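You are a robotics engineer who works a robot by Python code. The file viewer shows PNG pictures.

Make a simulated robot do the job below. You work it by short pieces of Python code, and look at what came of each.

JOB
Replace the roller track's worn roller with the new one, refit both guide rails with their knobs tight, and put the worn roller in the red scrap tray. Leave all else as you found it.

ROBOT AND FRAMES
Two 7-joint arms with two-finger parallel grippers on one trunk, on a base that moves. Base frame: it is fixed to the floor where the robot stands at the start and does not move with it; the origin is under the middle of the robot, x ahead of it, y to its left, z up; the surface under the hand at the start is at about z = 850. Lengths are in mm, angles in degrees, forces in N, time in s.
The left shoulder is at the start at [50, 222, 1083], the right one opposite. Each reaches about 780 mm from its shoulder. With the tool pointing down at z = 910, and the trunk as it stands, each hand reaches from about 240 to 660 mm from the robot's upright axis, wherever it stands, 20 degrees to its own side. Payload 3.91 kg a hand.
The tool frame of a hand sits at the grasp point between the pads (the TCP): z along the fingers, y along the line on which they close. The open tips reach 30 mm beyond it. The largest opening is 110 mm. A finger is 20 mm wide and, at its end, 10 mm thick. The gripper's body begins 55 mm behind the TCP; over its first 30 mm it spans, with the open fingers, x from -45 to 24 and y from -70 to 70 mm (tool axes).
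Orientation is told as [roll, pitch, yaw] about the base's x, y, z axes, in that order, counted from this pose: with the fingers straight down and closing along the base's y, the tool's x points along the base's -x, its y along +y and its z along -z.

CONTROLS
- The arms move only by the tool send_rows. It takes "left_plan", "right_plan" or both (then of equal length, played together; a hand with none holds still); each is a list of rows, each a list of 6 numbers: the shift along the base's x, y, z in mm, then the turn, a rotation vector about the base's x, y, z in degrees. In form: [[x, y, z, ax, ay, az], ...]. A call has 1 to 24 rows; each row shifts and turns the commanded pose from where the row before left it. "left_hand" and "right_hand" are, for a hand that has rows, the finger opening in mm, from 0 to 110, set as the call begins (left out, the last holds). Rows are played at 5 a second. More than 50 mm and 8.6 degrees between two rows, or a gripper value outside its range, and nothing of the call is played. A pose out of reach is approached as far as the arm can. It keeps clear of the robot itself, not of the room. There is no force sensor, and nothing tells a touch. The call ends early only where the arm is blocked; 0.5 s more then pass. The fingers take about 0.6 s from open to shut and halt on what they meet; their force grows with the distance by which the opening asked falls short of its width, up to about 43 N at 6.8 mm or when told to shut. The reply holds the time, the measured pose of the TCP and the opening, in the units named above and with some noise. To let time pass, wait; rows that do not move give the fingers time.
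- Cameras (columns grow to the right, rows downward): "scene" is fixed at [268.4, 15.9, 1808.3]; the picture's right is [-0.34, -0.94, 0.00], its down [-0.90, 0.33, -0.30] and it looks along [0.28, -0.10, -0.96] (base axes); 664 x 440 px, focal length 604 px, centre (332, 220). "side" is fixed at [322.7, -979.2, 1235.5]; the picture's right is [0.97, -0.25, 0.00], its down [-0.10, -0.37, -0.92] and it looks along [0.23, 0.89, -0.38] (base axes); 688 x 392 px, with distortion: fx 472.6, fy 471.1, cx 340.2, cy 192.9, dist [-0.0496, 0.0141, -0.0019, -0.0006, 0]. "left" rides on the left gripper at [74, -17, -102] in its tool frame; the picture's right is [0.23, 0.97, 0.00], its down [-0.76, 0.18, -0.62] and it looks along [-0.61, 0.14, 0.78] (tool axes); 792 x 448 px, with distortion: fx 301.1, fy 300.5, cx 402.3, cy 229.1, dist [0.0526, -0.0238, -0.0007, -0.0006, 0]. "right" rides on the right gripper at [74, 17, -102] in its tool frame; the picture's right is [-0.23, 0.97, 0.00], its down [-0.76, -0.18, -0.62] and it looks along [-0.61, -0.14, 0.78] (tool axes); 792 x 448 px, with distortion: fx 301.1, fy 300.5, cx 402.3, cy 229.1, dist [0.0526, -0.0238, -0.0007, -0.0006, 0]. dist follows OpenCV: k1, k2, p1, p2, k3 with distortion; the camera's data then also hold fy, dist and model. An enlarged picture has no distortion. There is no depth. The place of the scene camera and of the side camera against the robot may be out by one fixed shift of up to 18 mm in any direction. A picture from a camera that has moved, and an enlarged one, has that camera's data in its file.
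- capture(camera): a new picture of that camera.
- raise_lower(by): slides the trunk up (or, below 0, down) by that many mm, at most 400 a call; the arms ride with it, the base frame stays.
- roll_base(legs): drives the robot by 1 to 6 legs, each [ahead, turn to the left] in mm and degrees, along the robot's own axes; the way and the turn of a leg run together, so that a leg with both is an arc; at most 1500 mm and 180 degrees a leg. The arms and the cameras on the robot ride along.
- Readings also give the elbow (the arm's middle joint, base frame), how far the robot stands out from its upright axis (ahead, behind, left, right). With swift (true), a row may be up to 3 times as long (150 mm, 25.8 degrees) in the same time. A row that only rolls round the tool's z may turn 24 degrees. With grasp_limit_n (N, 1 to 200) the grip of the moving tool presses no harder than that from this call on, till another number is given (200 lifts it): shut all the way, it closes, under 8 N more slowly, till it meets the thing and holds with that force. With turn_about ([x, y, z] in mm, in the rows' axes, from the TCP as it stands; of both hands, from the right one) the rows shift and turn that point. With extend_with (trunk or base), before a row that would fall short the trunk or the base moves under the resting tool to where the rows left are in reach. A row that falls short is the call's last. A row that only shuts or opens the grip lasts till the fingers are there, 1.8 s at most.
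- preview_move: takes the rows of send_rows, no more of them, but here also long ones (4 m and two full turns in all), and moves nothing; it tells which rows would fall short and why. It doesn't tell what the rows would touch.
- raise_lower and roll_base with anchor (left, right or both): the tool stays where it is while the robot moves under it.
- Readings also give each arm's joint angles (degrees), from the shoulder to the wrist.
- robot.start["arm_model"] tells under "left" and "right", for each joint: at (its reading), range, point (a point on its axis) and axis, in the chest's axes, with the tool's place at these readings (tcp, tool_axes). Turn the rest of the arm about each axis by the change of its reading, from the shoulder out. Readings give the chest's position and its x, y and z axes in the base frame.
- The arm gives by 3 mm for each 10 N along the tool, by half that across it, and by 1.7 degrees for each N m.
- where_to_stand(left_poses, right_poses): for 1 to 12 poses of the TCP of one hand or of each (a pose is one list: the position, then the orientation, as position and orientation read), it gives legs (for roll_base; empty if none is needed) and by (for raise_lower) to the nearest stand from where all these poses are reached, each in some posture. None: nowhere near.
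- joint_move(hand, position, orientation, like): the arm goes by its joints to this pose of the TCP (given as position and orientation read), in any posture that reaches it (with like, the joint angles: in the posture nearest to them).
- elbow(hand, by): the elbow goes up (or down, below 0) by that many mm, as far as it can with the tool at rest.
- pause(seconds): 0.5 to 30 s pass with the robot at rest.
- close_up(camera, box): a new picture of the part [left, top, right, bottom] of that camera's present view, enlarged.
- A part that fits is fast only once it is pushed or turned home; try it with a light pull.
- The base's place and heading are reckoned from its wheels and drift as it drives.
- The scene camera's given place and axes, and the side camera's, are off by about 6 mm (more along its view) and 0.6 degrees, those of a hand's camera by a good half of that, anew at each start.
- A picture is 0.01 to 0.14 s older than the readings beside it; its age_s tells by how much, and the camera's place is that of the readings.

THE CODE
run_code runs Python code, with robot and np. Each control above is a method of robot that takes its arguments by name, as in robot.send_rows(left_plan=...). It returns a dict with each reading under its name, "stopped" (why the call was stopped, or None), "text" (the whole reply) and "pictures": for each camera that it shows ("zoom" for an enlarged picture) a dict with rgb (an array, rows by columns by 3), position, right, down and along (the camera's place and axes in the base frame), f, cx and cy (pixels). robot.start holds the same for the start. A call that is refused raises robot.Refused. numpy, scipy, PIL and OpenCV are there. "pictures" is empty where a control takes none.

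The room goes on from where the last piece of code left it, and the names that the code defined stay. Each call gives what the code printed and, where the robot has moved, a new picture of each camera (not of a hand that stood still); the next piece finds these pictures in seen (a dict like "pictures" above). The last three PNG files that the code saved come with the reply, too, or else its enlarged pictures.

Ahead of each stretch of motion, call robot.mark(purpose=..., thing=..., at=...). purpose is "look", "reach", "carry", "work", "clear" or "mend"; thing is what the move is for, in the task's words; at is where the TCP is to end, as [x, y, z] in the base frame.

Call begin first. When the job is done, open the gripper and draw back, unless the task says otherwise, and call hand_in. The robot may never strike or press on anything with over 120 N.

Request:
begin()

```text
The code runs in /workdir/runs/start0.
clock: 0.0
left_position: [393.7, 86.8, 1079.9]
left_orientation: [0.0, 0.1, 0.1]
left_width: 109.6
left_joint angles: [109.1, 28.2, -78.0, 98.1, -69.4, 107.7, -105.0]
left_elbow: [303.8, 346.6, 1176.6]
right_position: [420.3, -286.3, 1069.1]
right_orientation: [0.1, 0.0, 0.0]
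right_width: 110.2
right_joint angles: [104.5, 56.0, -75.2, 97.7, -77.4, 115.2, -134.4]
right_elbow: [226.9, -458.2, 1131.9]
trunk travel left (down, up): [-325.0, 157.0]
robot x, y, heading: [-1.6, -5.0, -0.1]
stands out: [469.0, 293.0, 409.0, 526.0]
chest position: [0.1, -0.8, 1082.8]
chest axes: [[1.0, 0.0, 0.0], [0.0, 1.0, 0.0], [0.0, 0.0, 1.0]]
at 0 s; pictures: scene, right, left, side
```

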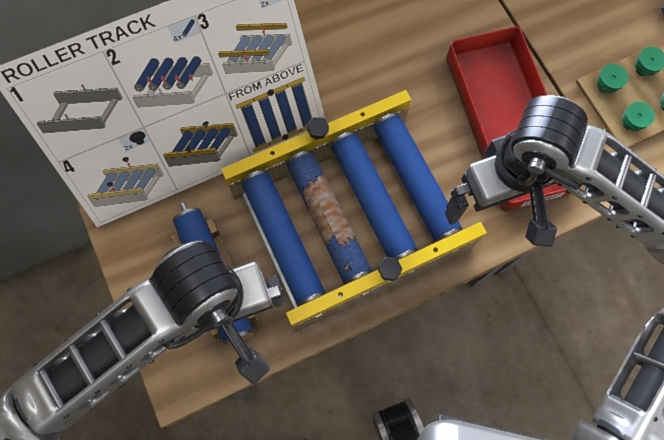

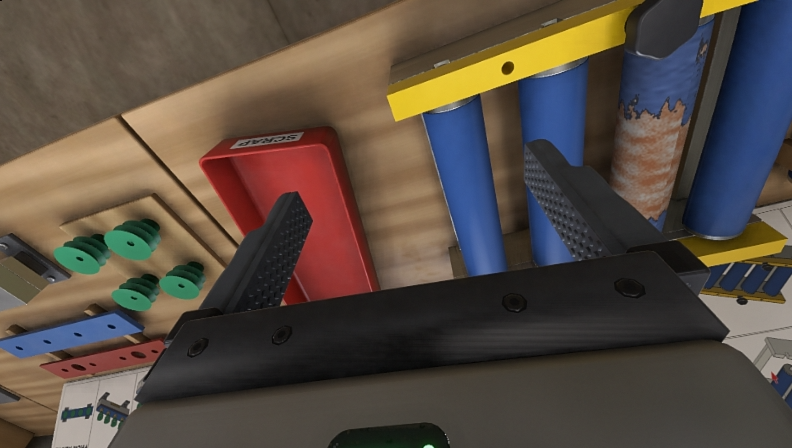

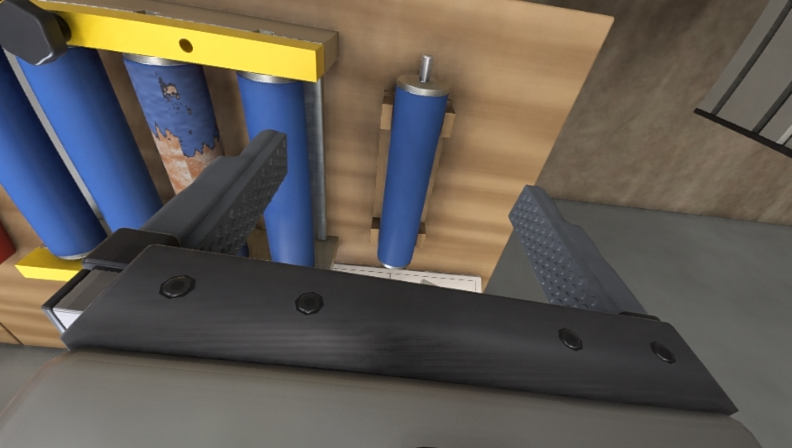

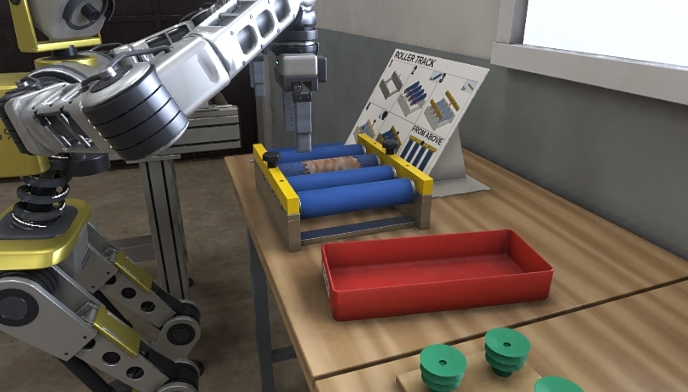

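```python
from PIL import Image
import json
def save(r,name,key='zoom'):
    Image.fromarray(r['pictures'][key]['rgb']).save(name)
print(robot.start.keys())
print(json.dumps(robot.start['arm_model'],default=str)[:3000])
for k,v in robot.start['pictures'].items():
    print(k,{a:b for a,b in v.items() if a!='rgb'})
r=robot.close_up(camera='scene',box=[0,0,330,230]); save(r,'a.png')
print(r['text'])
r=robot.close_up(camera='scene',box=[200,70,500,340]); save(r,'b.png')
r=robot.close_up(camera='side',box=[230,110,460,260]); save(r,'c.png')
```

```text
dict_keys(['stopped', 'text', 'clock', 'left_position', 'left_orientation', 'left_width', 'left_joint angles', 'left_elbow', 'right_position', 'right_orientation', 'right_width', 'right_joint angles', 'right_elbow', 'trunk travel left (down, up)', 'robot x, y, heading', 'stands out', 'chest position', 'chest axes', 'pictures', 'arm_model'])
{"left": {"at": [109.14, 28.24, -77.98, 98.11, -69.41, 107.69, -105.03], "range": [[-66.0, 170.0], [-23.0, 147.0], [-147.0, 147.0], [2.0, 144.0], [-164.0, 164.0], [-115.0, 115.0], [-172.0, 172.0]], "point": [[50.0, 157.8, 0.0], [50.0, 222.2, 0.0], [124.3, 264.5, 25.8], [305.1, 345.8, 92.9], [345.4, 268.0, 127.7], [394.0, 87.9, 187.3], [394.0, 87.8, 132.3]], "axis": [[0.0, -1.0, 0.0], [-0.3278, 0.0, 0.9447], [-0.8323, -0.4732, -0.2888], [0.4137, -0.1835, -0.8917], [-0.2478, 0.9198, -0.3043], [0.9656, 0.2601, 0.0], [-0.0001, 0.0004, 1.0]], "slides": [false, false, false, false, false, false, false], "tcp": [394.0, 87.8, -2.7], "tool_axes": [[-1.0, -0.0008, -0.0001], [-0.0008, 1.0, -0.0004], [0.0001, -0.0004, -1.0]]}, "right": {"at": [104.46, 56.01, -75.17, 97.67, -77.35, 115.16, -134.4], "range": [[-66.0, 170.0], [-23.0, 147.0], [-147.0, 147.0], [2.0, 144.0], [-164.0, 164.0], [-115.0, 115.0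], [-172.0, 172.0]], "point": [[50.0, -157.8, 0.0], [50.0, -222.2, 0.0], [98.3, -296.3, 12.5], [225.3, -458.2, 50.5], [296.4, -413.6, 93.6], [420.5, -287.1, 176.9], [420.5, -287.1, 121.9]], "axis": [[0.0, -1.0, 0.0], [0.2496, 0.0, -0.9683], [0.5413, -0.8292, 0.1396], [-0.4468, -0.1431, 0.8831], [0.6337, 0.6462, 0.4253], [-0.714, 0.7001, 0.0001], [0.0, 0.0002, -1.0]], "slides": [false, false, false, false, false, false, false], "tcp": [420.5, -287.0, -13.1], "tool_axes": [[-1.0, 0.0006, 0.0], [0.0006, 1.0, 0.0002], [0.0, 0.0002, -1.0]]}}
scene {'position': array([ 268.4,   15.9, 1808.3]), 'right': array([-0.3443, -0.9388,  0.    ]), 'down': array([-0.8967,  0.3289, -0.2963]), 'along': array([ 0.2782, -0.102 , -0.9551]), 'f': 604.4, 'cx': 332.0, 'cy': 220.0, 'age_s': 0.07}
right {'position': array([ 345.7, -270.4, 1171.4]), 'right': array([2.282e-01, 9.736e-01, 1.000e-04]), 'down': array([ 0.7627, -0.1789,  0.6215]), 'along': array([ 0.6051, -0.1417, -0.7834]), 'f': 301.1, 'cx': 402.3, 'cy': 229.1, 'fy': 300.5, 'dist': array([ 0.0526, -0.0238, -0.0007, -0.0006,  0.    ]), 'model': 'radial', 'age_s': 0.021}
left {'position': array([ 321.3,   69.8, 1182.9]), 'right': array([-2.287e-01,  9.735e-01, -1.000e-04]), 'down': array([0.7612, 0.1789, 0.6234]), 'along': array([ 0.6069,  0.1425, -0.7819]), 'f': 301.1, 'cx': 402.3, 'cy': 229.1, 'fy': 300.5, 'dist': array([ 0.0526, -0.0238, -0.0007, -0.0006,  0.    ]), 'model': 'radial', 'age_s': 0.043}
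side {'position': array([ 322.7, -979.2, 1235.5]), 'right': array([ 0.9685, -0.249 ,  0.    ]), 'down': array([-0.0952, -0.3704, -0.924 ]), 'along': array([ 0.2301,  0.8949, -0.3824]), 'f': 472.6, 'cx': 340.2, 'cy': 192.9, 'fy': 471.1, 'dist': array([-0.0496,  0.0141, -0.0019, -0.0006,  0.    ]), 'model': 'radial', 'age_s': 0.081}
1.91 times; it has an f, cx and cy of its own
at 0 s; pictures: a.png, b.png, c.png
```

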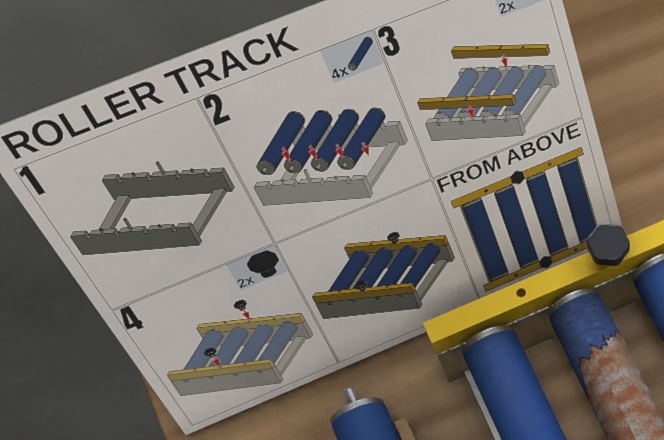

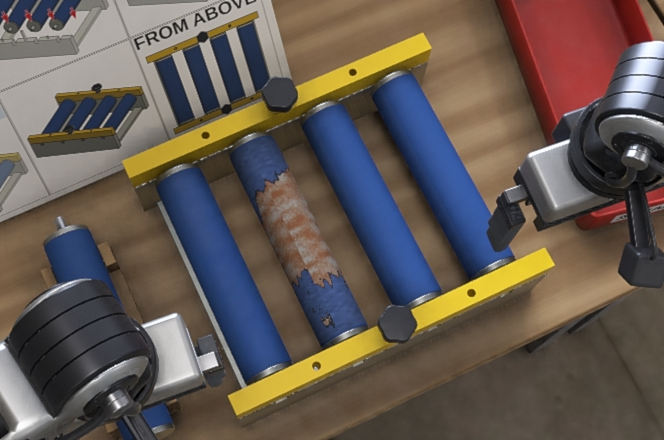

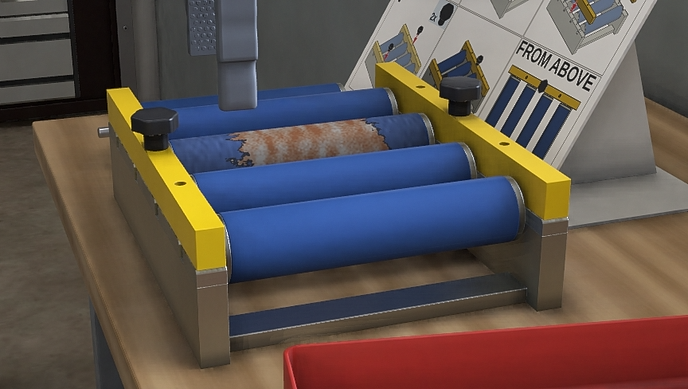

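```python
r=robot.close_up(camera='scene',box=[25,65,135,145]); save(r,'a.png')
r=robot.close_up(camera='scene',box=[190,0,320,90]); save(r,'b.png')
r=robot.close_up(camera='scene',box=[70,115,250,220]); save(r,'c.png')
```

```text
at 0 s; pictures: a.png, b.png, c.png
```

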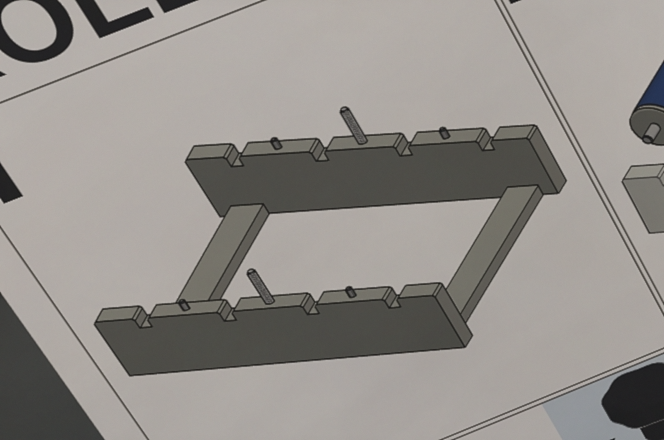

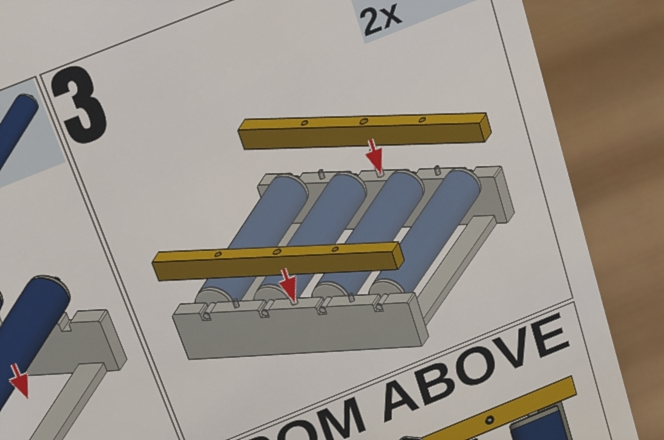

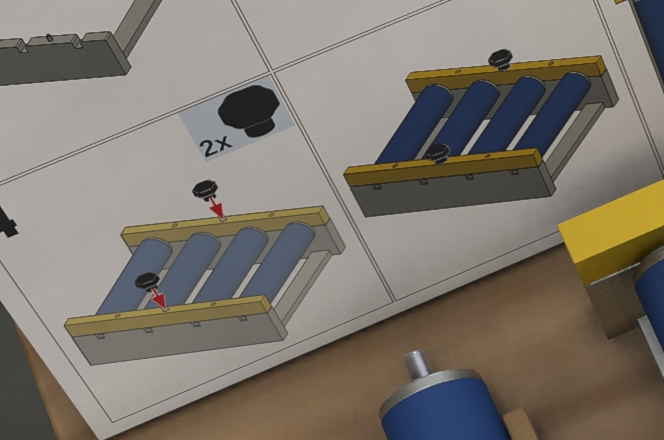

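```python
r=robot.close_up(camera='side',box=[245,130,355,200]); save(r,'a.png')
r=robot.close_up(camera='right',box=[380,0,792,240]); save(r,'b.png')
r=robot.close_up(camera='left',box=[0,0,470,280]); save(r,'c.png')
```

```text
at 0 s; pictures: a.png, b.png, c.png
```

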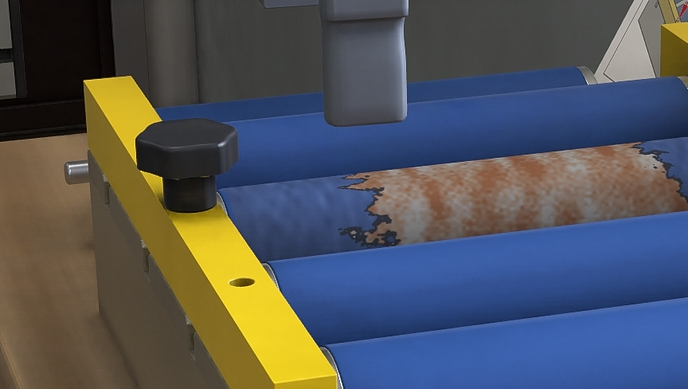

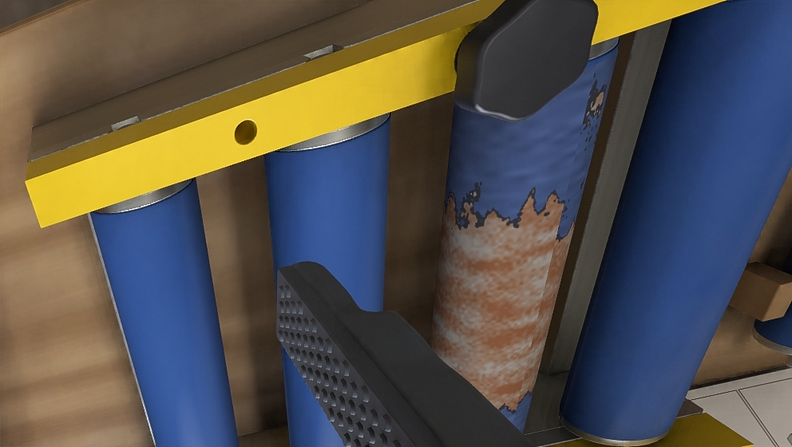

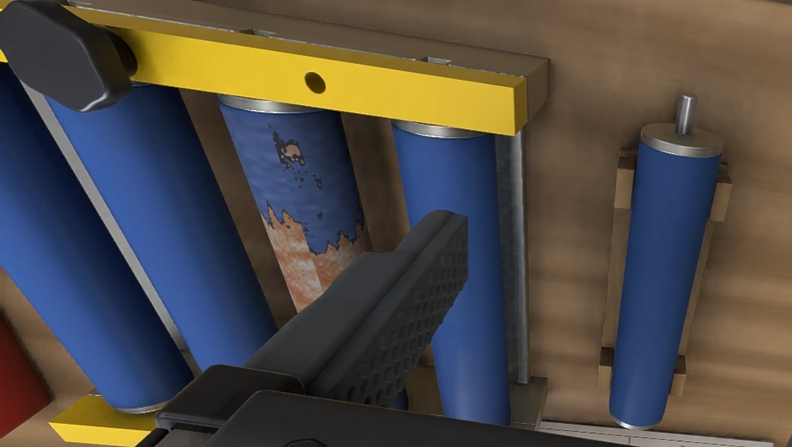

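```python
import cv2, pickle
from scipy.spatial.transform import Rotation as Rot
from scipy.optimize import least_squares
np.set_printoptions(precision=2,suppress=True,linewidth=160)
def camR(c): return np.array([c['right'],c['down'],c['along']],float)
def ray(c,u,v):
    f=c['f']; fy=c.get('fy',f)
    if 'dist' in c and c['dist'] is not None:
        K=np.array([[f,0,c['cx']],[0,fy,c['cy']],[0,0,1.]])
        p=cv2.undistortPoints(np.array([[[u,v]]],float),K,np.array(c['dist'],float))[0,0]
    else: p=np.array([(u-c['cx'])/f,(v-c['cy'])/fy])
    d=camR(c).T@np.array([p[0],p[1],1.]); return np.array(c['position'],float),d/np.linalg.norm(d)
def proj(c,P):
    P=np.atleast_2d(np.array(P,float)); q=(P-np.array(c['position']))@camR(c).T
    x=q[:,0]/q[:,2]; y=q[:,1]/q[:,2]
    if 'dist' in c and c['dist'] is not None:
        k1,k2,p1,p2,k3=c['dist']; r2=x*x+y*y; s=1+k1*r2+k2*r2**2+k3*r2**3
        x,y=x*s+2*p1*x*y+p2*(r2+2*x*x), y*s+p1*(r2+2*y*y)+2*p2*x*y
    return np.stack([c['f']*x+c['cx'],c.get('fy',c['f'])*y+c['cy']],1)
def onz(c,u,v,z):
    o,d=ray(c,u,v); return o+d*(z-o[2])/d[2]
def tri(obs):
    A=np.zeros((3,3)); b=np.zeros(3); rs=[]
    for c,u,v in obs:
        o,d=ray(c,u,v); M=np.eye(3)-np.outer(d,d); A+=M; b+=M@o; rs.append((o,M))
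    P=np.linalg.solve(A,b); return P,np.array([np.linalg.norm(M@(P-o)) for o,M in rs])
Z={}
def zoom(name,cam,box,fn=None):
    r=robot.close_up(camera=cam,box=[int(x) for x in box]); z=r['pictures']['zoom']; Z[name]=z
    Image.fromarray(z['rgb']).save(fn or name+'.png'); return z
z=zoom('s1','scene',[210,80,430,226])
z=zoom('s2','scene',[275,200,495,346])
z=zoom('d1','side',[240,125,445,260])
for k in Z: print(k,{a:b for a,b in Z[k].items() if a!='rgb'},Z[k]['rgb'].shape)
```

```text
s1 {'position': array([ 268.4,   15.9, 1808.3]), 'right': array([-0.34, -0.94,  0.  ]), 'down': array([-0.9 ,  0.33, -0.3 ]), 'along': array([ 0.28, -0.1 , -0.96]), 'f': 1821.6, 'cx': 368.2, 'cy': 421.9, 'age_s': 0.07} (440, 664, 3)
s2 {'position': array([ 268.4,   15.9, 1808.3]), 'right': array([-0.34, -0.94,  0.  ]), 'down': array([-0.9 ,  0.33, -0.3 ]), 'along': array([ 0.28, -0.1 , -0.96]), 'f': 1821.6, 'cx': 172.3, 'cy': 60.3, 'age_s': 0.07} (440, 664, 3)
d1 {'position': array([ 322.7, -979.2, 1235.5]), 'right': array([ 0.97, -0.25,  0.  ]), 'down': array([-0.1 , -0.37, -0.92]), 'along': array([ 0.23,  0.89, -0.38]), 'f': 1351.6, 'cx': 337.2, 'cy': 195.1, 'age_s': 0.081} (389, 688, 3)
at 0 s; pictures: s1.png, s2.png, d1.png
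```

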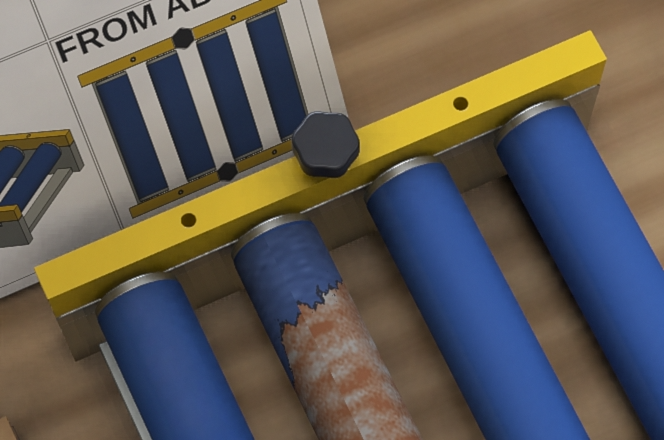

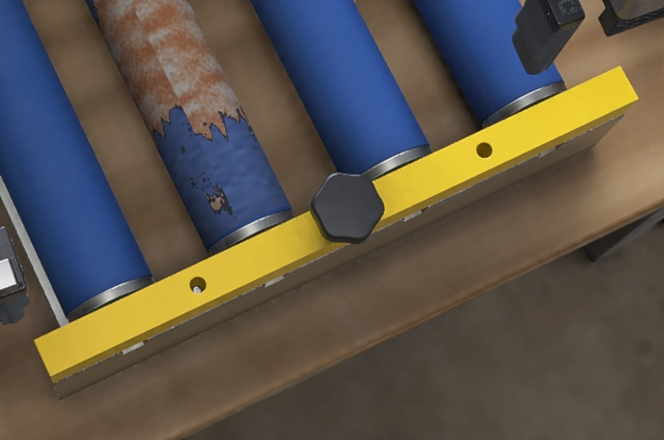

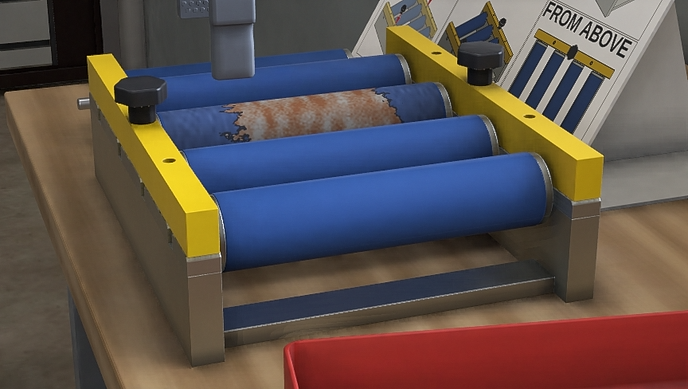

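```python
z=zoom('r1','right',[370,0,620,141])
z=zoom('r2','right',[560,0,792,131])
z=zoom('l1','left',[130,0,380,141])
```

```text
at 0 s; pictures: r1.png, r2.png, l1.png
```

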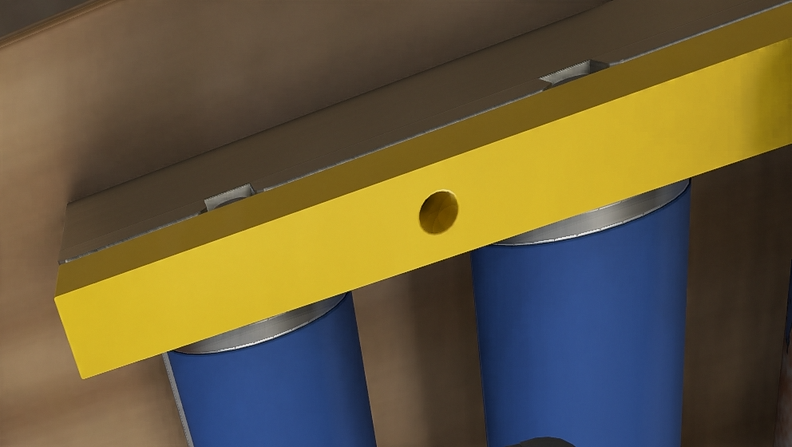

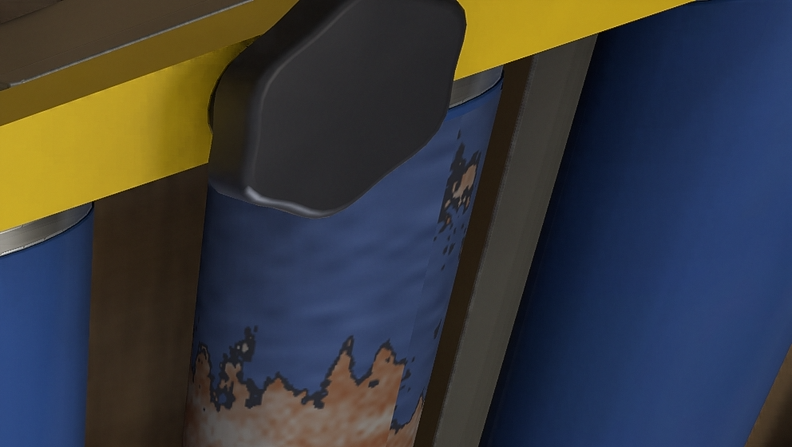

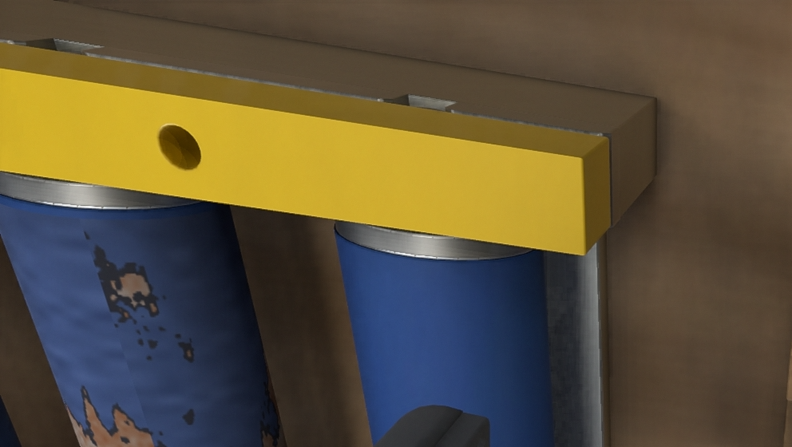

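```python
z=zoom('r3','right',[620,190,792,287])
z=zoom('l2','left',[0,200,172,297])
z=zoom('l3','left',[220,40,640,290])
```

```text
at 0 s; pictures: r3.png, l2.png, l3.png
```

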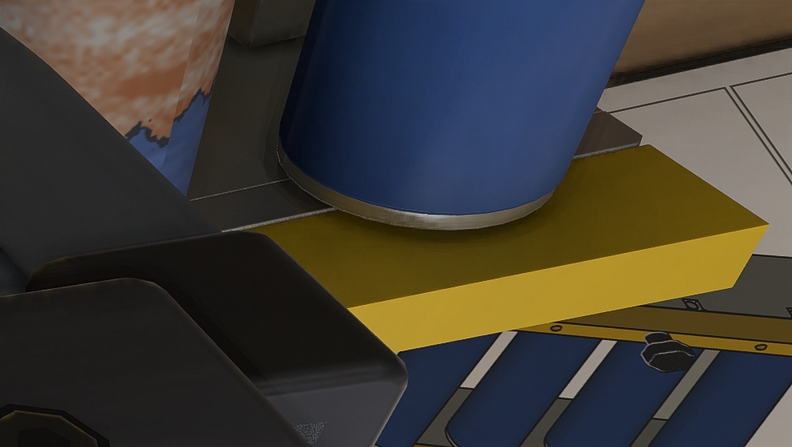

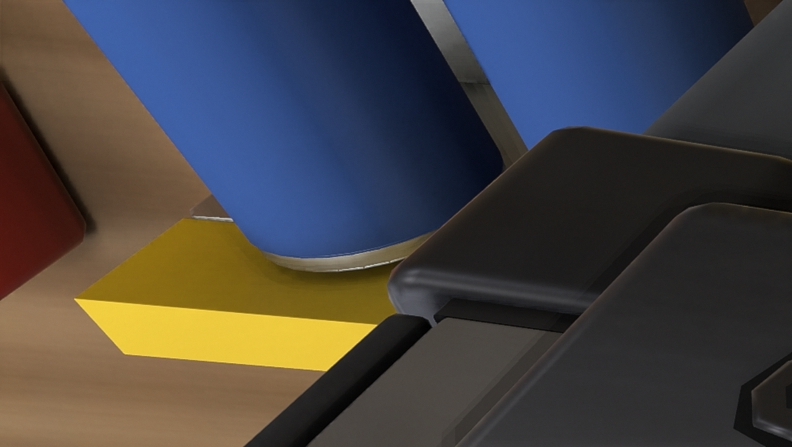

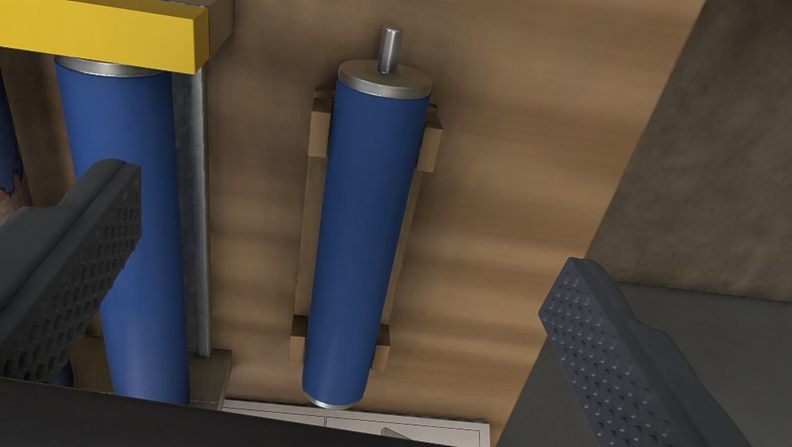

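```python
CAMOF={'s':'scene','d':'side','l':'left','r':'right'}
def corr(c,name,p):
    # p: dict of params
    d=p[name]; R=camR(c); out=dict(c)
    if name in('scene','side'):
        out['position']=np.array(c['position'])+d[:3]+p['shift']
    else: out['position']=np.array(c['position'])+R.T@d[:3]
    R2=Rot.from_rotvec(np.radians(d[3:])).as_matrix()@R
    out['right'],out['down'],out['along']=R2
    return out
G0=dict(x=470,y=-90,yaw=0,L=280,w=20,zt=945,h=25,S=240,d=70,z0=850)
GK=list(G0)
def loc(g,a,b,z):
    t=np.radians(g['yaw']); return np.array([g['x']+a*np.cos(t)-b*np.sin(t),g['y']+a*np.sin(t)+b*np.cos(t),z])
def feat(g,n):
    # rail(N/F) side(L/R/C) edge(o/i/h) level(t/b/0)
    s=-1 if n[0]=='N' else 1; k={'L':1,'R':-1,'C':0}[n[1]]
    z={'t':g['zt'],'b':g['zt']-g['h'],'0':g['z0']}[n[3]]
    if n[2]=='h': return loc(g,s*g['S']/2,k*g['d'],z)
    return loc(g,s*(g['S']/2+(g['w']/2 if n[2]=='o' else -g['w']/2)),k*g['L']/2,z)
OBS=[('s2','NLot',51,377),('l1','NLot',583,156),('d1','NLot',88,55),
('s2','NLit',34,340),('l1','NLit',585,254),('d1','NLit',112,53),
('s2','NRot',638,98),('r1','NRot',55,298),('d1','NRot',186,212),
('s2','NRit',620,66),('r1','NRit',83,379),('d1','NRit',218,209),
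('s2','NLht',198,285),('l1','NLht',180,147),
('s2','NRht',484.5,149.5),('r1','NRht',438.5,212),('d1','NRht',169,160.5),
('s1','FLot',35,268),('r3','FLot',732,288),('s1','FLit',49,298),('r3','FLit',769,224),('d1','FLit',388,27),
('s1','FRot',590,30),('l2','FRot',125,354),('d1','FRot',604,156),
('s1','FRit',606,59),('l2','FRit',75,298),('d1','FRit',577,160),
('s1','FLht',188.5,220),('d1','FLht',437,52.5),('s1','FRht',460.5,103.5),('d1','FRht',529,116.5),
('d1','NRob',187,257),('r1','NRob',58,265),('d1','NRib',219,254),('l1','NLob',609,138),
('d1','FRib',575,201),('l2','FRib',185,220),('d1','FRob',601,198),('r3','FLib',650,145),
('d1','NRo0',192,365),('d1','NRi0',224,361),('l1','NLo0',657,98),('r1','NRo0',68,204),('d1','FRi0',567,302),('d1','FRo0',593,298)]
def unpack(v):
    g=dict(zip(GK,v[:len(GK)])); o=len(GK); p={}
    for n in('scene','side','left','right'): p[n]=v[o:o+6]; o+=6
    p['shift']=v[o:o+3]; return g,p
def resid(v):
    g,p=unpack(v); r=[]
    for im,n,u,w in OBS:
        c=corr(Z[im],CAMOF[im[0]],p); r+=list((proj(c,feat(g,n))[0]-[u,w])/1.5)
    for n,s,a in(('scene',5,.5),('side',5,.5),('left',2,.3),('right',2,.3)):
        r+=list(p[n][:3]/s)+list(p[n][3:]/a)
    r+=list(p['shift']/8); r.append((g['z0']-850)/10)
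    return np.array(r)
v0=np.array([G0[k] for k in GK]+[0]*27,float)
s=least_squares(resid,v0,loss='soft_l1'); g,P=unpack(s.x); V=s.x
cov=np.linalg.inv(s.jac.T@s.jac); sd=np.sqrt(np.diag(cov))
for k,e in zip(GK,sd): print(k,round(g[k],2),round(e,2))
print(P)
rr=resid(s.x)[:2*len(OBS)].reshape(-1,2)*1.5
for o,e in zip(OBS,rr):
    if np.abs(e).max()>2: print(o,e)
```

```text
x 516.53 2.54
y -123.58 1.57
yaw 5.21 0.18
L 318.93 1.72
w 18.73 0.24
zt 948.8 2.94
h 27.35 0.31
S 244.3 1.51
d 78.0 0.48
z0 851.58 3.32
{'scene': array([-5.13, -0.83, -0.12,  0.38, -0.42,  0.1 ]), 'side': array([ 1.19, -0.16,  2.59,  0.14,  0.28,  0.12]), 'left': array([-0.28,  0.21,  5.99,  0.12, -0.03, -0.14]), 'right': array([-0.11, -0.19, -1.83,  0.23, -0.01,  0.05]), 'shift': array([-9.86, -2.62,  7.81])}
at 0 s; pictures: none, as the robot has not moved
```

```python
def resid(v):
    g,p=unpack(v); r=[]
    for im,n,u,w in OBS:
        c=corr(Z[im],CAMOF[im[0]],p); r+=list((proj(c,feat(g,n))[0]-[u,w])/1.5)
    for n,s,a in(('scene',np.array([5,5,8]),.5),('side',np.array([5,8,5]),.5),('left',np.array([2,2,4]),.3),('right',np.array([2,2,4]),.3)):
        r+=list(p[n][:3]/s)+list(p[n][3:]/a)
    r+=list(p['shift']/8); r.append((g['z0']-850)/5)
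    return np.array(r)
s=least_squares(resid,V,loss='soft_l1'); g,P=unpack(s.x); V=s.x
print({k:round(x,2) for k,x in g.items()},P)
def topmap(pic,name,z,xr=(200,900),yr=(-650,350),sc=1.2,fn='m.png'):
    c=corr(pic,name,P)
    xs=np.arange(xr[1],xr[0],-1/sc); ys=np.arange(yr[1],yr[0],-1/sc)
    X,Y=np.meshgrid(xs,ys,indexing='ij'); uv=proj(c,np.stack([X.ravel(),Y.ravel(),np.full(X.size,z)],1)).astype(np.float32)
    im=cv2.remap(pic['rgb'],uv[:,0].reshape(X.shape),uv[:,1].reshape(X.shape),cv2.INTER_CUBIC)
    for x in range(int(np.ceil(xr[0]/50)*50),xr[1],50):
        r=int((xr[1]-x)*sc); cv2.line(im,(0,r),(im.shape[1],r),(255,255,255) if x%100==0 else (150,150,150),1); cv2.putText(im,str(x),(2,r-2),0,.4,(0,255,0),1)
    for y in range(int(np.ceil(yr[0]/50)*50),yr[1],50):
        r=int((yr[1]-y)*sc); cv2.line(im,(r,0),(r,im.shape[0]),(255,255,255) if y%100==0 else (150,150,150),1); cv2.putText(im,str(y),(r+2,12),0,.4,(0,255,0),1)
    Image.fromarray(im).save(fn)
S0=robot.start['pictures']
topmap(S0['scene'],'scene',g['z0'],fn='m1.png')
topmap(S0['left'],'left',g['z0'],xr=(280,800),yr=(-100,350),sc=1.6,fn='m2.png')
topmap(S0['right'],'right',g['z0'],xr=(280,800),yr=(-650,-150),sc=1.6,fn='m3.png')
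```

```text
{'x': np.float64(517.1), 'y': np.float64(-123.6), 'yaw': np.float64(5.18), 'L': np.float64(319.1), 'w': np.float64(18.74), 'zt': np.float64(948.05), 'h': np.float64(27.36), 'S': np.float64(244.41), 'd': np.float64(78.04), 'z0': np.float64(850.8)} {'scene': array([-4.86, -0.74, -0.09,  0.38, -0.43,  0.07]), 'side': array([ 1.1 , -0.55,  2.4 ,  0.14,  0.26,  0.11]), 'left': array([-0.17,  0.23,  7.05,  0.11,  0.01, -0.15]), 'right': array([ 0.07, -0.25, -1.22,  0.23,  0.03,  0.04]), 'shift': array([-9.7 , -2.55,  7.42])}
at 0 s; pictures: m1.png, m2.png, m3.png
```

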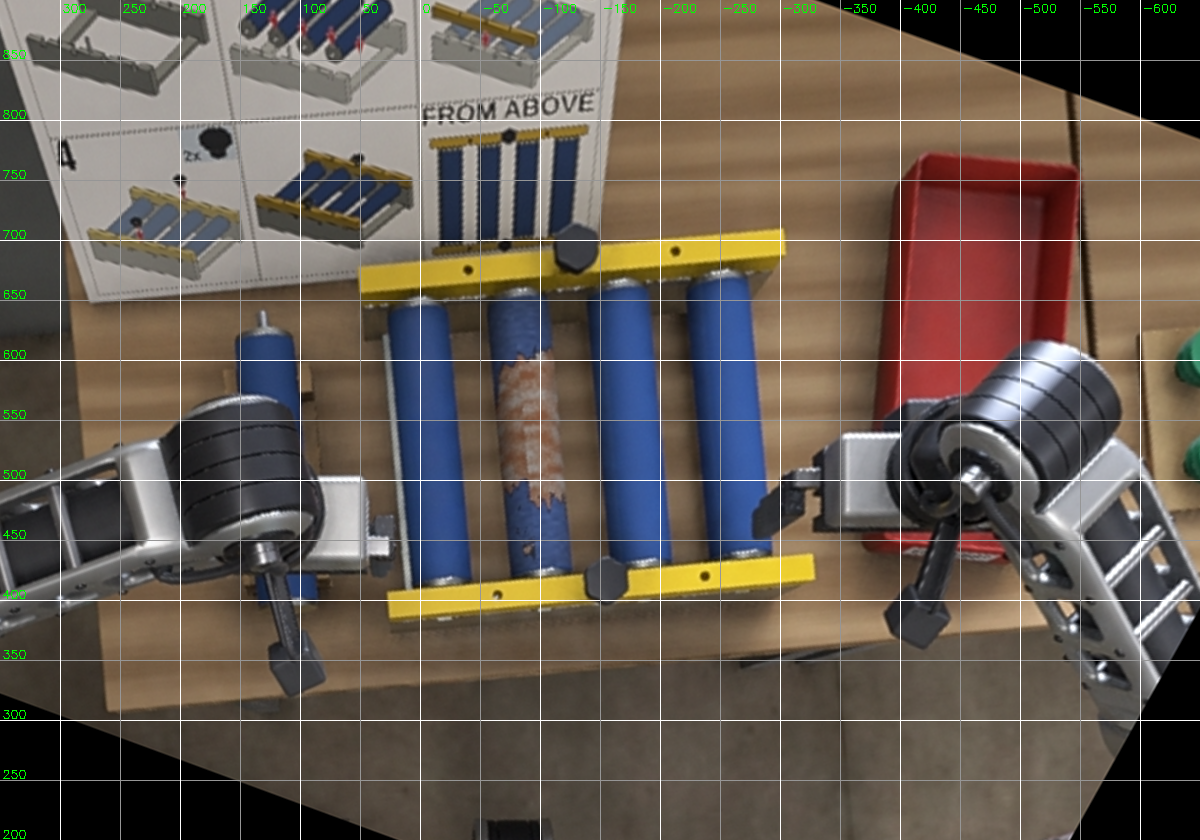

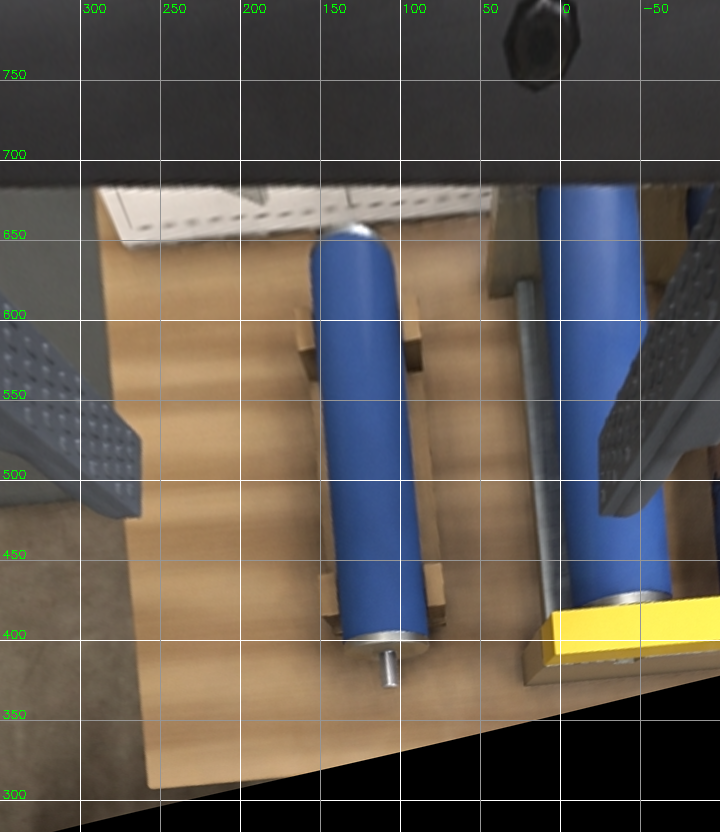

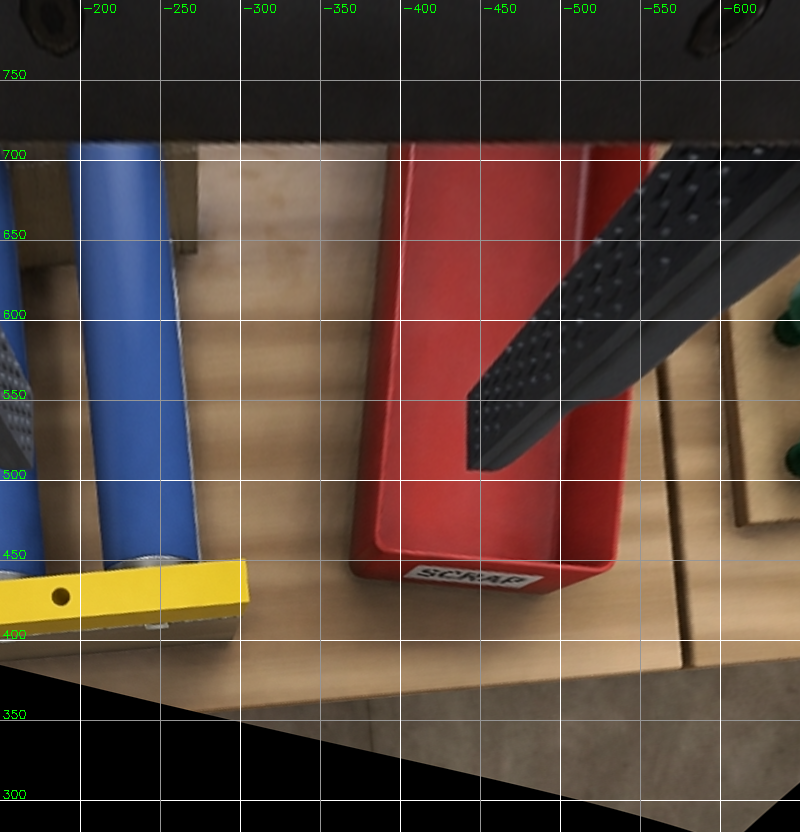

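```python
z=zoom('s3','scene',[290,108,345,144])
z=zoom('s4','scene',[362,250,417,286])
z=zoom('d2','side',[305,210,565,330])
```

```text
at 0 s; pictures: s3.png, s4.png, d2.png
```

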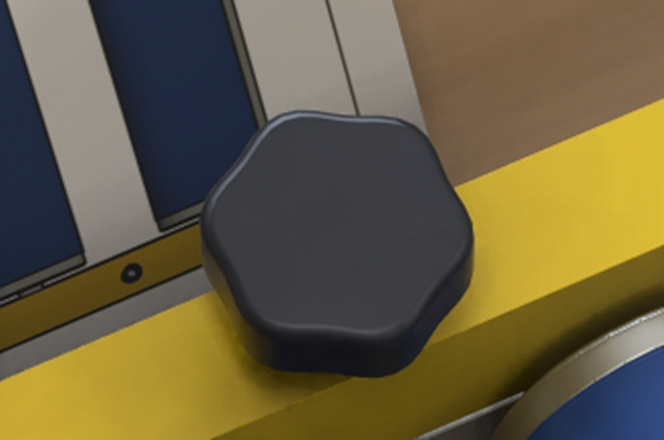

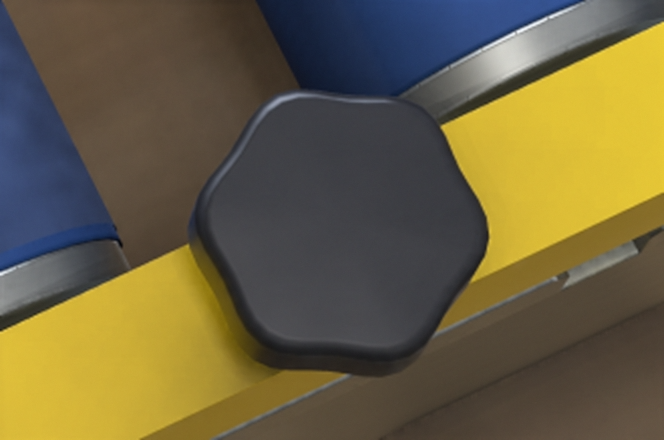

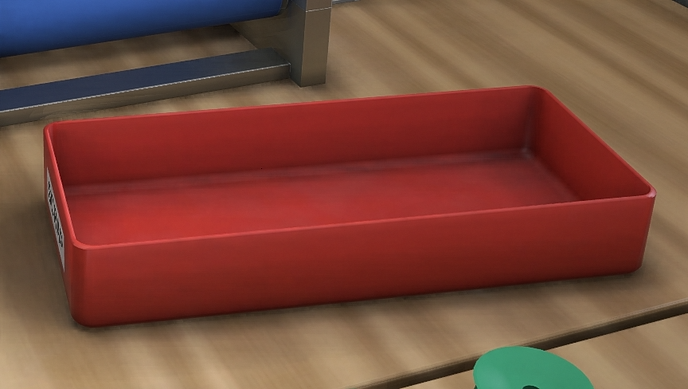

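```python
z=zoom('d3','side',[245,140,305,174])
z=zoom('d4','side',[360,130,420,164])
z=zoom('s5','scene',[380,15,664,215])
```

```text
at 0 s; pictures: d3.png, d4.png, s5.png
```

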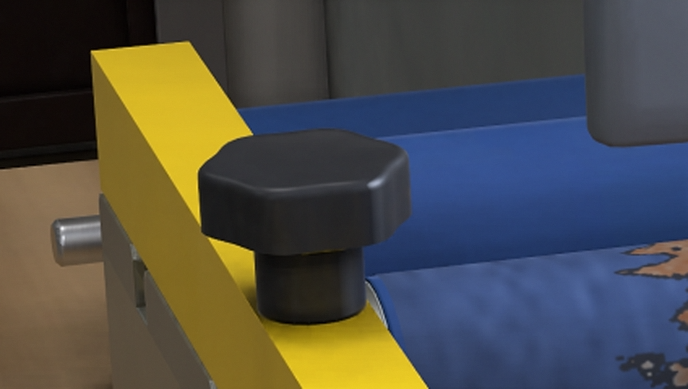

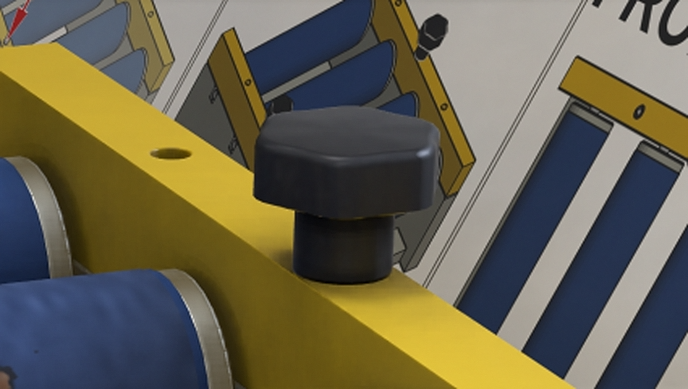

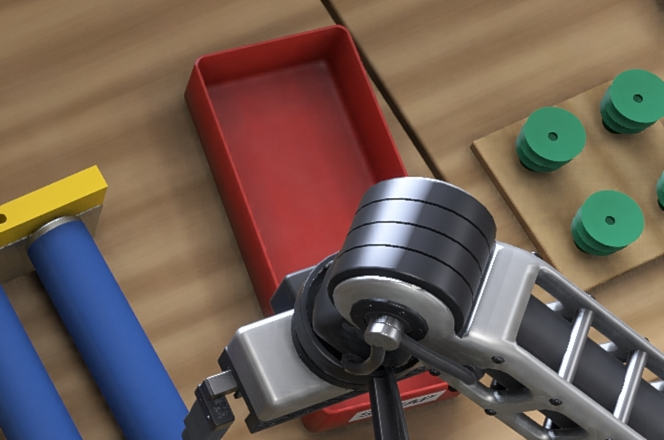

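```python
def C(n): return corr(Z[n],CAMOF[n[0]],P)
def toloc(p,gg=None):
    gg=gg or g
    t=np.radians(gg['yaw']); dx,dy=p[0]-gg['x'],p[1]-gg['y']
    return np.array([dx*np.cos(t)+dy*np.sin(t),-dx*np.sin(t)+dy*np.cos(t),p[2]])
kn,e=tri([(C('s4'),345,222),(C('d3'),305,160)]); print('near knob top',kn,toloc(kn),e)
kf,e=tri([(C('s3'),338,224),(C('d4'),347,132)]); print('far knob top',kf,toloc(kf),e)
for nm,im,k,pts in(('near','s4',kn,[(283,94),(424,104),(488,234),(408,352),(264,342),(202,214)]),('far','s3',kf,[(280,113),(412,122),(472,236),(398,335),(262,328),(204,215)])):
    q=np.array([onz(C(im),u,v,k[2]-1) for u,v in pts]); c0=q.mean(0); d=q-c0
    ang=np.degrees(np.arctan2(d[:,1],d[:,0])); print(nm,c0,np.hypot(d[:,0],d[:,1]),ang%60)
# heights in side view at the knob's a,b
for nm,im,k,pts in(('near','d3',kn,[(305,160),(311,305)]),('far','d4',kf,[(347,132),(343,268)])):
    for u,v in pts:
        o,d=ray(C(im),u,v); t=(k[1]-o[1])/d[1]; print(nm,o+d*t)
print('scale',np.linalg.norm(kn-C('d3')['position'])/Z['d3']['f'],np.linalg.norm(kf-C('d4')['position'])/Z['d4']['f'])
# tray rim
a,e=tri([(C('s5'),197,60),(C('d2'),538,86)]);print('tray far left',a,e)
b,e=tri([(C('s5'),345,27),(C('d2'),654,193)]);print('tray far right',b,e)
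print(onz(C('d2'),46,126,a[2]),onz(C('d2'),78,248,a[2]))
# card
sd=corr(S0['side'],'side',P); sc=corr(S0['scene'],'scene',P)
print('card top-left?',tri([(sd,397,49),(sc,-22,53)]))
# roller end caps in s1/s2
for im,u1,v1,u2,v2 in(('s1',234,257,313,222),('s2',208,250,290,211)):
    for z in(915,):
        p1=onz(C(im),u1,v1,z);p2=onz(C(im),u2,v2,z);print(toloc(p1),toloc(p2))
print(robot.where_to_stand(left_poses=[[639,-112,990,0,0,0],[639,-112,990,0,0,180],[395,-135,990,0,0,95],[470,230,890,0,0,5],[470,50,890,0,0,95]],right_poses=[[513,-85,930,0,0,5],[585,-440,890,0,0,-5]]))
```

```text
near knob top [ 395.38 -134.95  973.54] [-122.25   -0.33  973.54] [0.05 0.05]
far knob top [ 638.11 -112.75  974.11] [121.49  -0.11 974.11] [0.33 0.33]
near [ 395.41 -135.07  972.54] [17.04 17.41 16.91 16.95 17.37 16.87] [3.68 5.58 5.37 4.13 5.07 6.25]
far [ 638.86 -112.96  973.11] [17.23 17.08 17.03 17.05 17.18 17.02] [5.54 6.78 4.64 6.49 6.32 5.57]
near [ 395.43 -134.95  973.55]
near [ 395.02 -134.95  948.45]
far [ 637.79 -112.75  973.98]
far [ 638.13 -112.75  948.61]
scale 0.16601685862689575 0.18007074044184854
tray far left [ 743.08 -396.5   900.86] [0.15 0.15]
tray far right [ 731.17 -520.04  901.06] [0.53 0.53]
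[ 440.45 -372.2   900.86] [ 429.94 -494.39  900.86]
card top-left? (array([ 807.46,  290.93, 1119.62]), array([12.16, 12.16]))
[106.79  61.61 915.  ] [107.17  15.22 915.  ]
[-103.57   62.74  915.  ] [-103.29   16.71  915.  ]
{'stopped': None, 'text': 'legs: [[0.0, -45.0], [212.1, 0.0], [0.0, 45.0]]\nby: 100.0', 'legs': [[0.0, -45.0], [212.1, 0.0], [0.0, 45.0]], 'by': 100.0, 'pictures': {}}
at 0 s; pictures: scene, side
```

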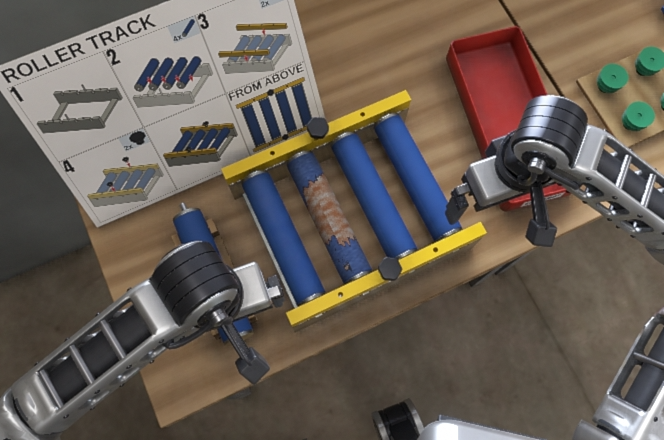

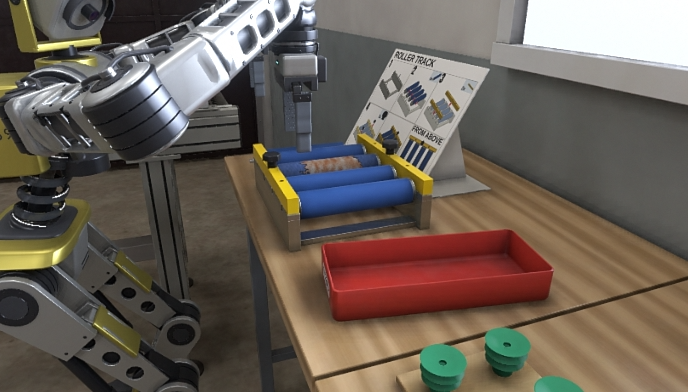

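```python
r=robot.capture(camera='side'); print(r.keys(), r['text'])
AM=robot.start['arm_model']
def fk(hand,q):
    m=AM[hand]; R=np.eye(3); t=np.zeros(3); pts=[]
    for i in range(7):
        p=np.array(m['point'][i]); a=np.array(m['axis'][i]); a=a/np.linalg.norm(a)
        pts.append(R@p+t)
        Ri=Rot.from_rotvec(a*np.radians(q[i]-m['at'][i])).as_matrix()
        t=R@(p-Ri@p)+t; R=R@Ri
    return R@np.array(m['tcp'])+t, R@np.array(m['tool_axes']).T, np.array(pts)
R0=np.diag([-1.,1,-1])
def Rof(o): return Rot.from_euler('xyz',o,degrees=True).as_matrix()@R0
def ik(hand,p,yaw,q0,w=0.02):
    m=AM[hand]; rg=np.array(m['range']); Rt=Rof([0,0,yaw])
    def f(q):
        t,R,_=fk(hand,q); return np.r_[t-p,200*Rot.from_matrix(R@Rt.T).as_rotvec(),w*(q-q0)[:6]]
    lo=rg[:,0].copy();hi=rg[:,1].copy();lo[6]=-400;hi[6]=400
    s=least_squares(f,np.clip(q0,lo+.1,hi-.1),bounds=(lo,hi)); return s.x,np.linalg.norm(s.fun[:6])
def inchest(p,bx,by,th,zc):
    c,s_=np.cos(np.radians(th)),np.sin(np.radians(th)); dx,dy=p[0]-bx,p[1]-by
    return np.array([c*dx+s_*dy,-s_*dx+c*dy,p[2]-zc])
T={'near':('left',loc(g,-122,0,990),95),'far':('left',loc(g,122,0,990),95),'farhi':('left',loc(g,122,0,1040),95),'rail1':('left',loc(g,-15,325,888),5),'rail2':('left',loc(g,-15,365,888),5),'k1':('left',loc(g,-35,178,891),95),'new':('left',loc(g,0,243,900),5),'slot':('left',loc(g,0,39,930),5),'worn':('right',loc(g,0,39,930),5),'tray':('right',np.array([586,-446,895]),-5)}
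for stand in[(93.9,-12.4,-15,1083),(93.9,-12.4,-15,1143),(88,-15.5,-20,1143)]:
    print(stand)
    for k,(h,p,y) in T.items():
        q,e=ik(h,inchest(p,*stand),y-stand[2],np.array(AM[h]['at']))
        print('  ',k,q.round(0),round(e,1),fk(h,q)[2][3].round(0),inchest(p,*stand).round(0))
```

```text
dict_keys(['stopped', 'text', 'taken', 'pictures']) taken
(93.9, -12.4, -15, 1083)
   near [101.   8. -82. 104. -77.  96.  27.] 0.0 [341. 246.  62.] [323. -40. -93.]
   far [101.   7. -89.  53. -83.  98. -23.] 0.0 [343. 239.  55.] [552.  44. -93.]
   farhi [106.   4. -88.  47. -80. 103. -26.] 0.0 [337. 225.  81.] [552.  44. -43.]
   rail1 [  92.   81.  -93.  132.  -91.   89. -109.] 0.0 [115. 513.   1.] [ 311.  302. -195.]
   rail2 [  93.   90.  -94.  132.  -91.   89. -117.] 0.0 [ 72. 520.  -0.] [ 298.  340. -195.]
   k1 [ 90.  49. -90. 126. -90.  90.   7.] 0.0 [260. 434.  -0.] [ 343.  157. -192.]
   new [ 92.  63. -90. 125. -89.  91. -97.] 0.0 [205. 477.   4.] [ 354.  230. -183.]
   slot [ 95.  21. -89.  97. -85.  92. -84.] 0.0 [333. 312.  23.] [ 424.   39. -153.]
   worn [  91.    7.  -84.   85.  -89.   96. -121.] 0.0 [ 348. -238.    8.] [ 424.   39. -153.]
   tray [  88.   33.  -86.   53.  -93.   92. -170.] 0.0 [ 310. -369.   -6.] [ 588. -291. -188.]
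(93.9, -12.4, -15, 1143)
   near [ 95.   9. -88. 107. -84.  91.  28.] 0.0 [346. 248.  28.] [ 323.  -40. -153.]
   far [ 95.   8. -92.  57. -85.  92. -22.] 0.0 [346. 246.  25.] [ 552.   44. -153.]
   farhi [100.   7. -90.  54. -83.  97. -23.] 0.0 [343. 240.  50.] [ 552.   44. -103.]
   rail1 [  85.   80.  -99.  131. -100.   80. -108.] 0.0 [121. 512. -10.] [ 311.  302. -255.]
   rail2 [  86.   88. -101.  131. -100.   79. -117.] 0.0 [ 79. 519.  -6.] [ 298.  340. -255.]
   k1 [  84.   48.  -96.  125. -100.   83.    7.] 0.0 [261. 432. -26.] [ 343.  157. -252.]
   new [ 85.  62. -96. 124. -98.  83. -97.] 0.0 [207. 476. -16.] [ 354.  230. -243.]
   slot [ 89.  21. -93.  97. -92.  87. -84.] 0.0 [334. 313.  -7.] [ 424.   39. -213.]
   worn [  85.    7.  -88.   86.  -95.   91. -122.] 0.0 [ 347. -239.  -26.] [ 424.   39. -213.]
   tray [  83.   33.  -87.   51.  -94.   85. -171.] 0.0 [ 310. -365.  -33.] [ 588. -291. -248.]
(88, -15.5, -20, 1143)
   near [ 95.  15. -87. 111. -84.  92.  31.] 0.0 [341. 282.  25.] [ 330.   -7. -153.]
   far [ 95.  18. -91.  64. -86.  92. -18.] 0.0 [339. 293.  24.] [ 551.   97. -153.]
   farhi [100.  16. -89.  62. -83.  97. -19.] 0.0 [337. 287.  48.] [ 551.   97. -103.]
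   rail1 [  86.   89. -101.  133. -101.   79. -110.] 0.0 [ 76. 519.  -6.] [ 288.  333. -255.]
   rail2 [  87.   97. -102.  132. -100.   78. -119.] 0.0 [ 33. 520.  -3.] [ 271.  369. -255.]
   k1 [  84.   56.  -97.  128. -100.   83.    8.] 0.0 [231. 459. -23.] [ 333.  191. -252.]
   new [ 85.  70. -97. 128. -98.  82. -97.] 0.0 [168. 496. -12.] [ 337.  265. -243.]
   slot [ 89.  29. -93. 102. -92.  87. -82.] 0.0 [320. 349.  -8.] [ 424.   80. -213.]
   worn [  85.   -1.  -89.   78.  -95.   90. -127.] 0.0 [ 346. -198.  -23.] [ 424.   80. -213.]
   tray [  83.   19.  -88.   37.  -94.   85. -177.] 0.0 [ 336. -302.  -32.] [ 615. -234. -248.]
at 0 s; pictures: none, as the robot has not moved
```

```python
robot.mark(purpose='reach',thing='near guide rail knob',at=[504,-15,1080])
r=robot.roll_base(legs=[[102,-13]])
print(r['text'])
LAST=r
```

```text
clock: 1.5
left_position: [503.3, -15.0, 1080.5]
left_orientation: [0.0, 0.0, -12.9]
left_width: 109.6
left_joint angles: [109.1, 28.1, -78.0, 98.0, -69.4, 107.7, -105.0]
left_elbow: [473.7, 255.2, 1176.4]
right_position: [443.8, -386.4, 1069.5]
right_orientation: [0.0, 0.0, -13.0]
right_width: 110.2
right_joint angles: [104.5, 56.1, -75.1, 97.7, -77.3, 115.2, -134.4]
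right_elbow: [213.3, -508.6, 1133.0]
trunk travel left (down, up): [-325.0, 157.0]
robot x, y, heading: [99.9, -11.9, -12.7]
stands out: [468.0, 293.0, 409.0, 526.0]
chest position: [99.7, -12.0, 1083.1]
chest axes: [[0.9747, -0.2234, 0.0], [0.2234, 0.9747, 0.0001], [0.0, -0.0001, 1.0]]
at 2 s; pictures: scene, right, left, side
```

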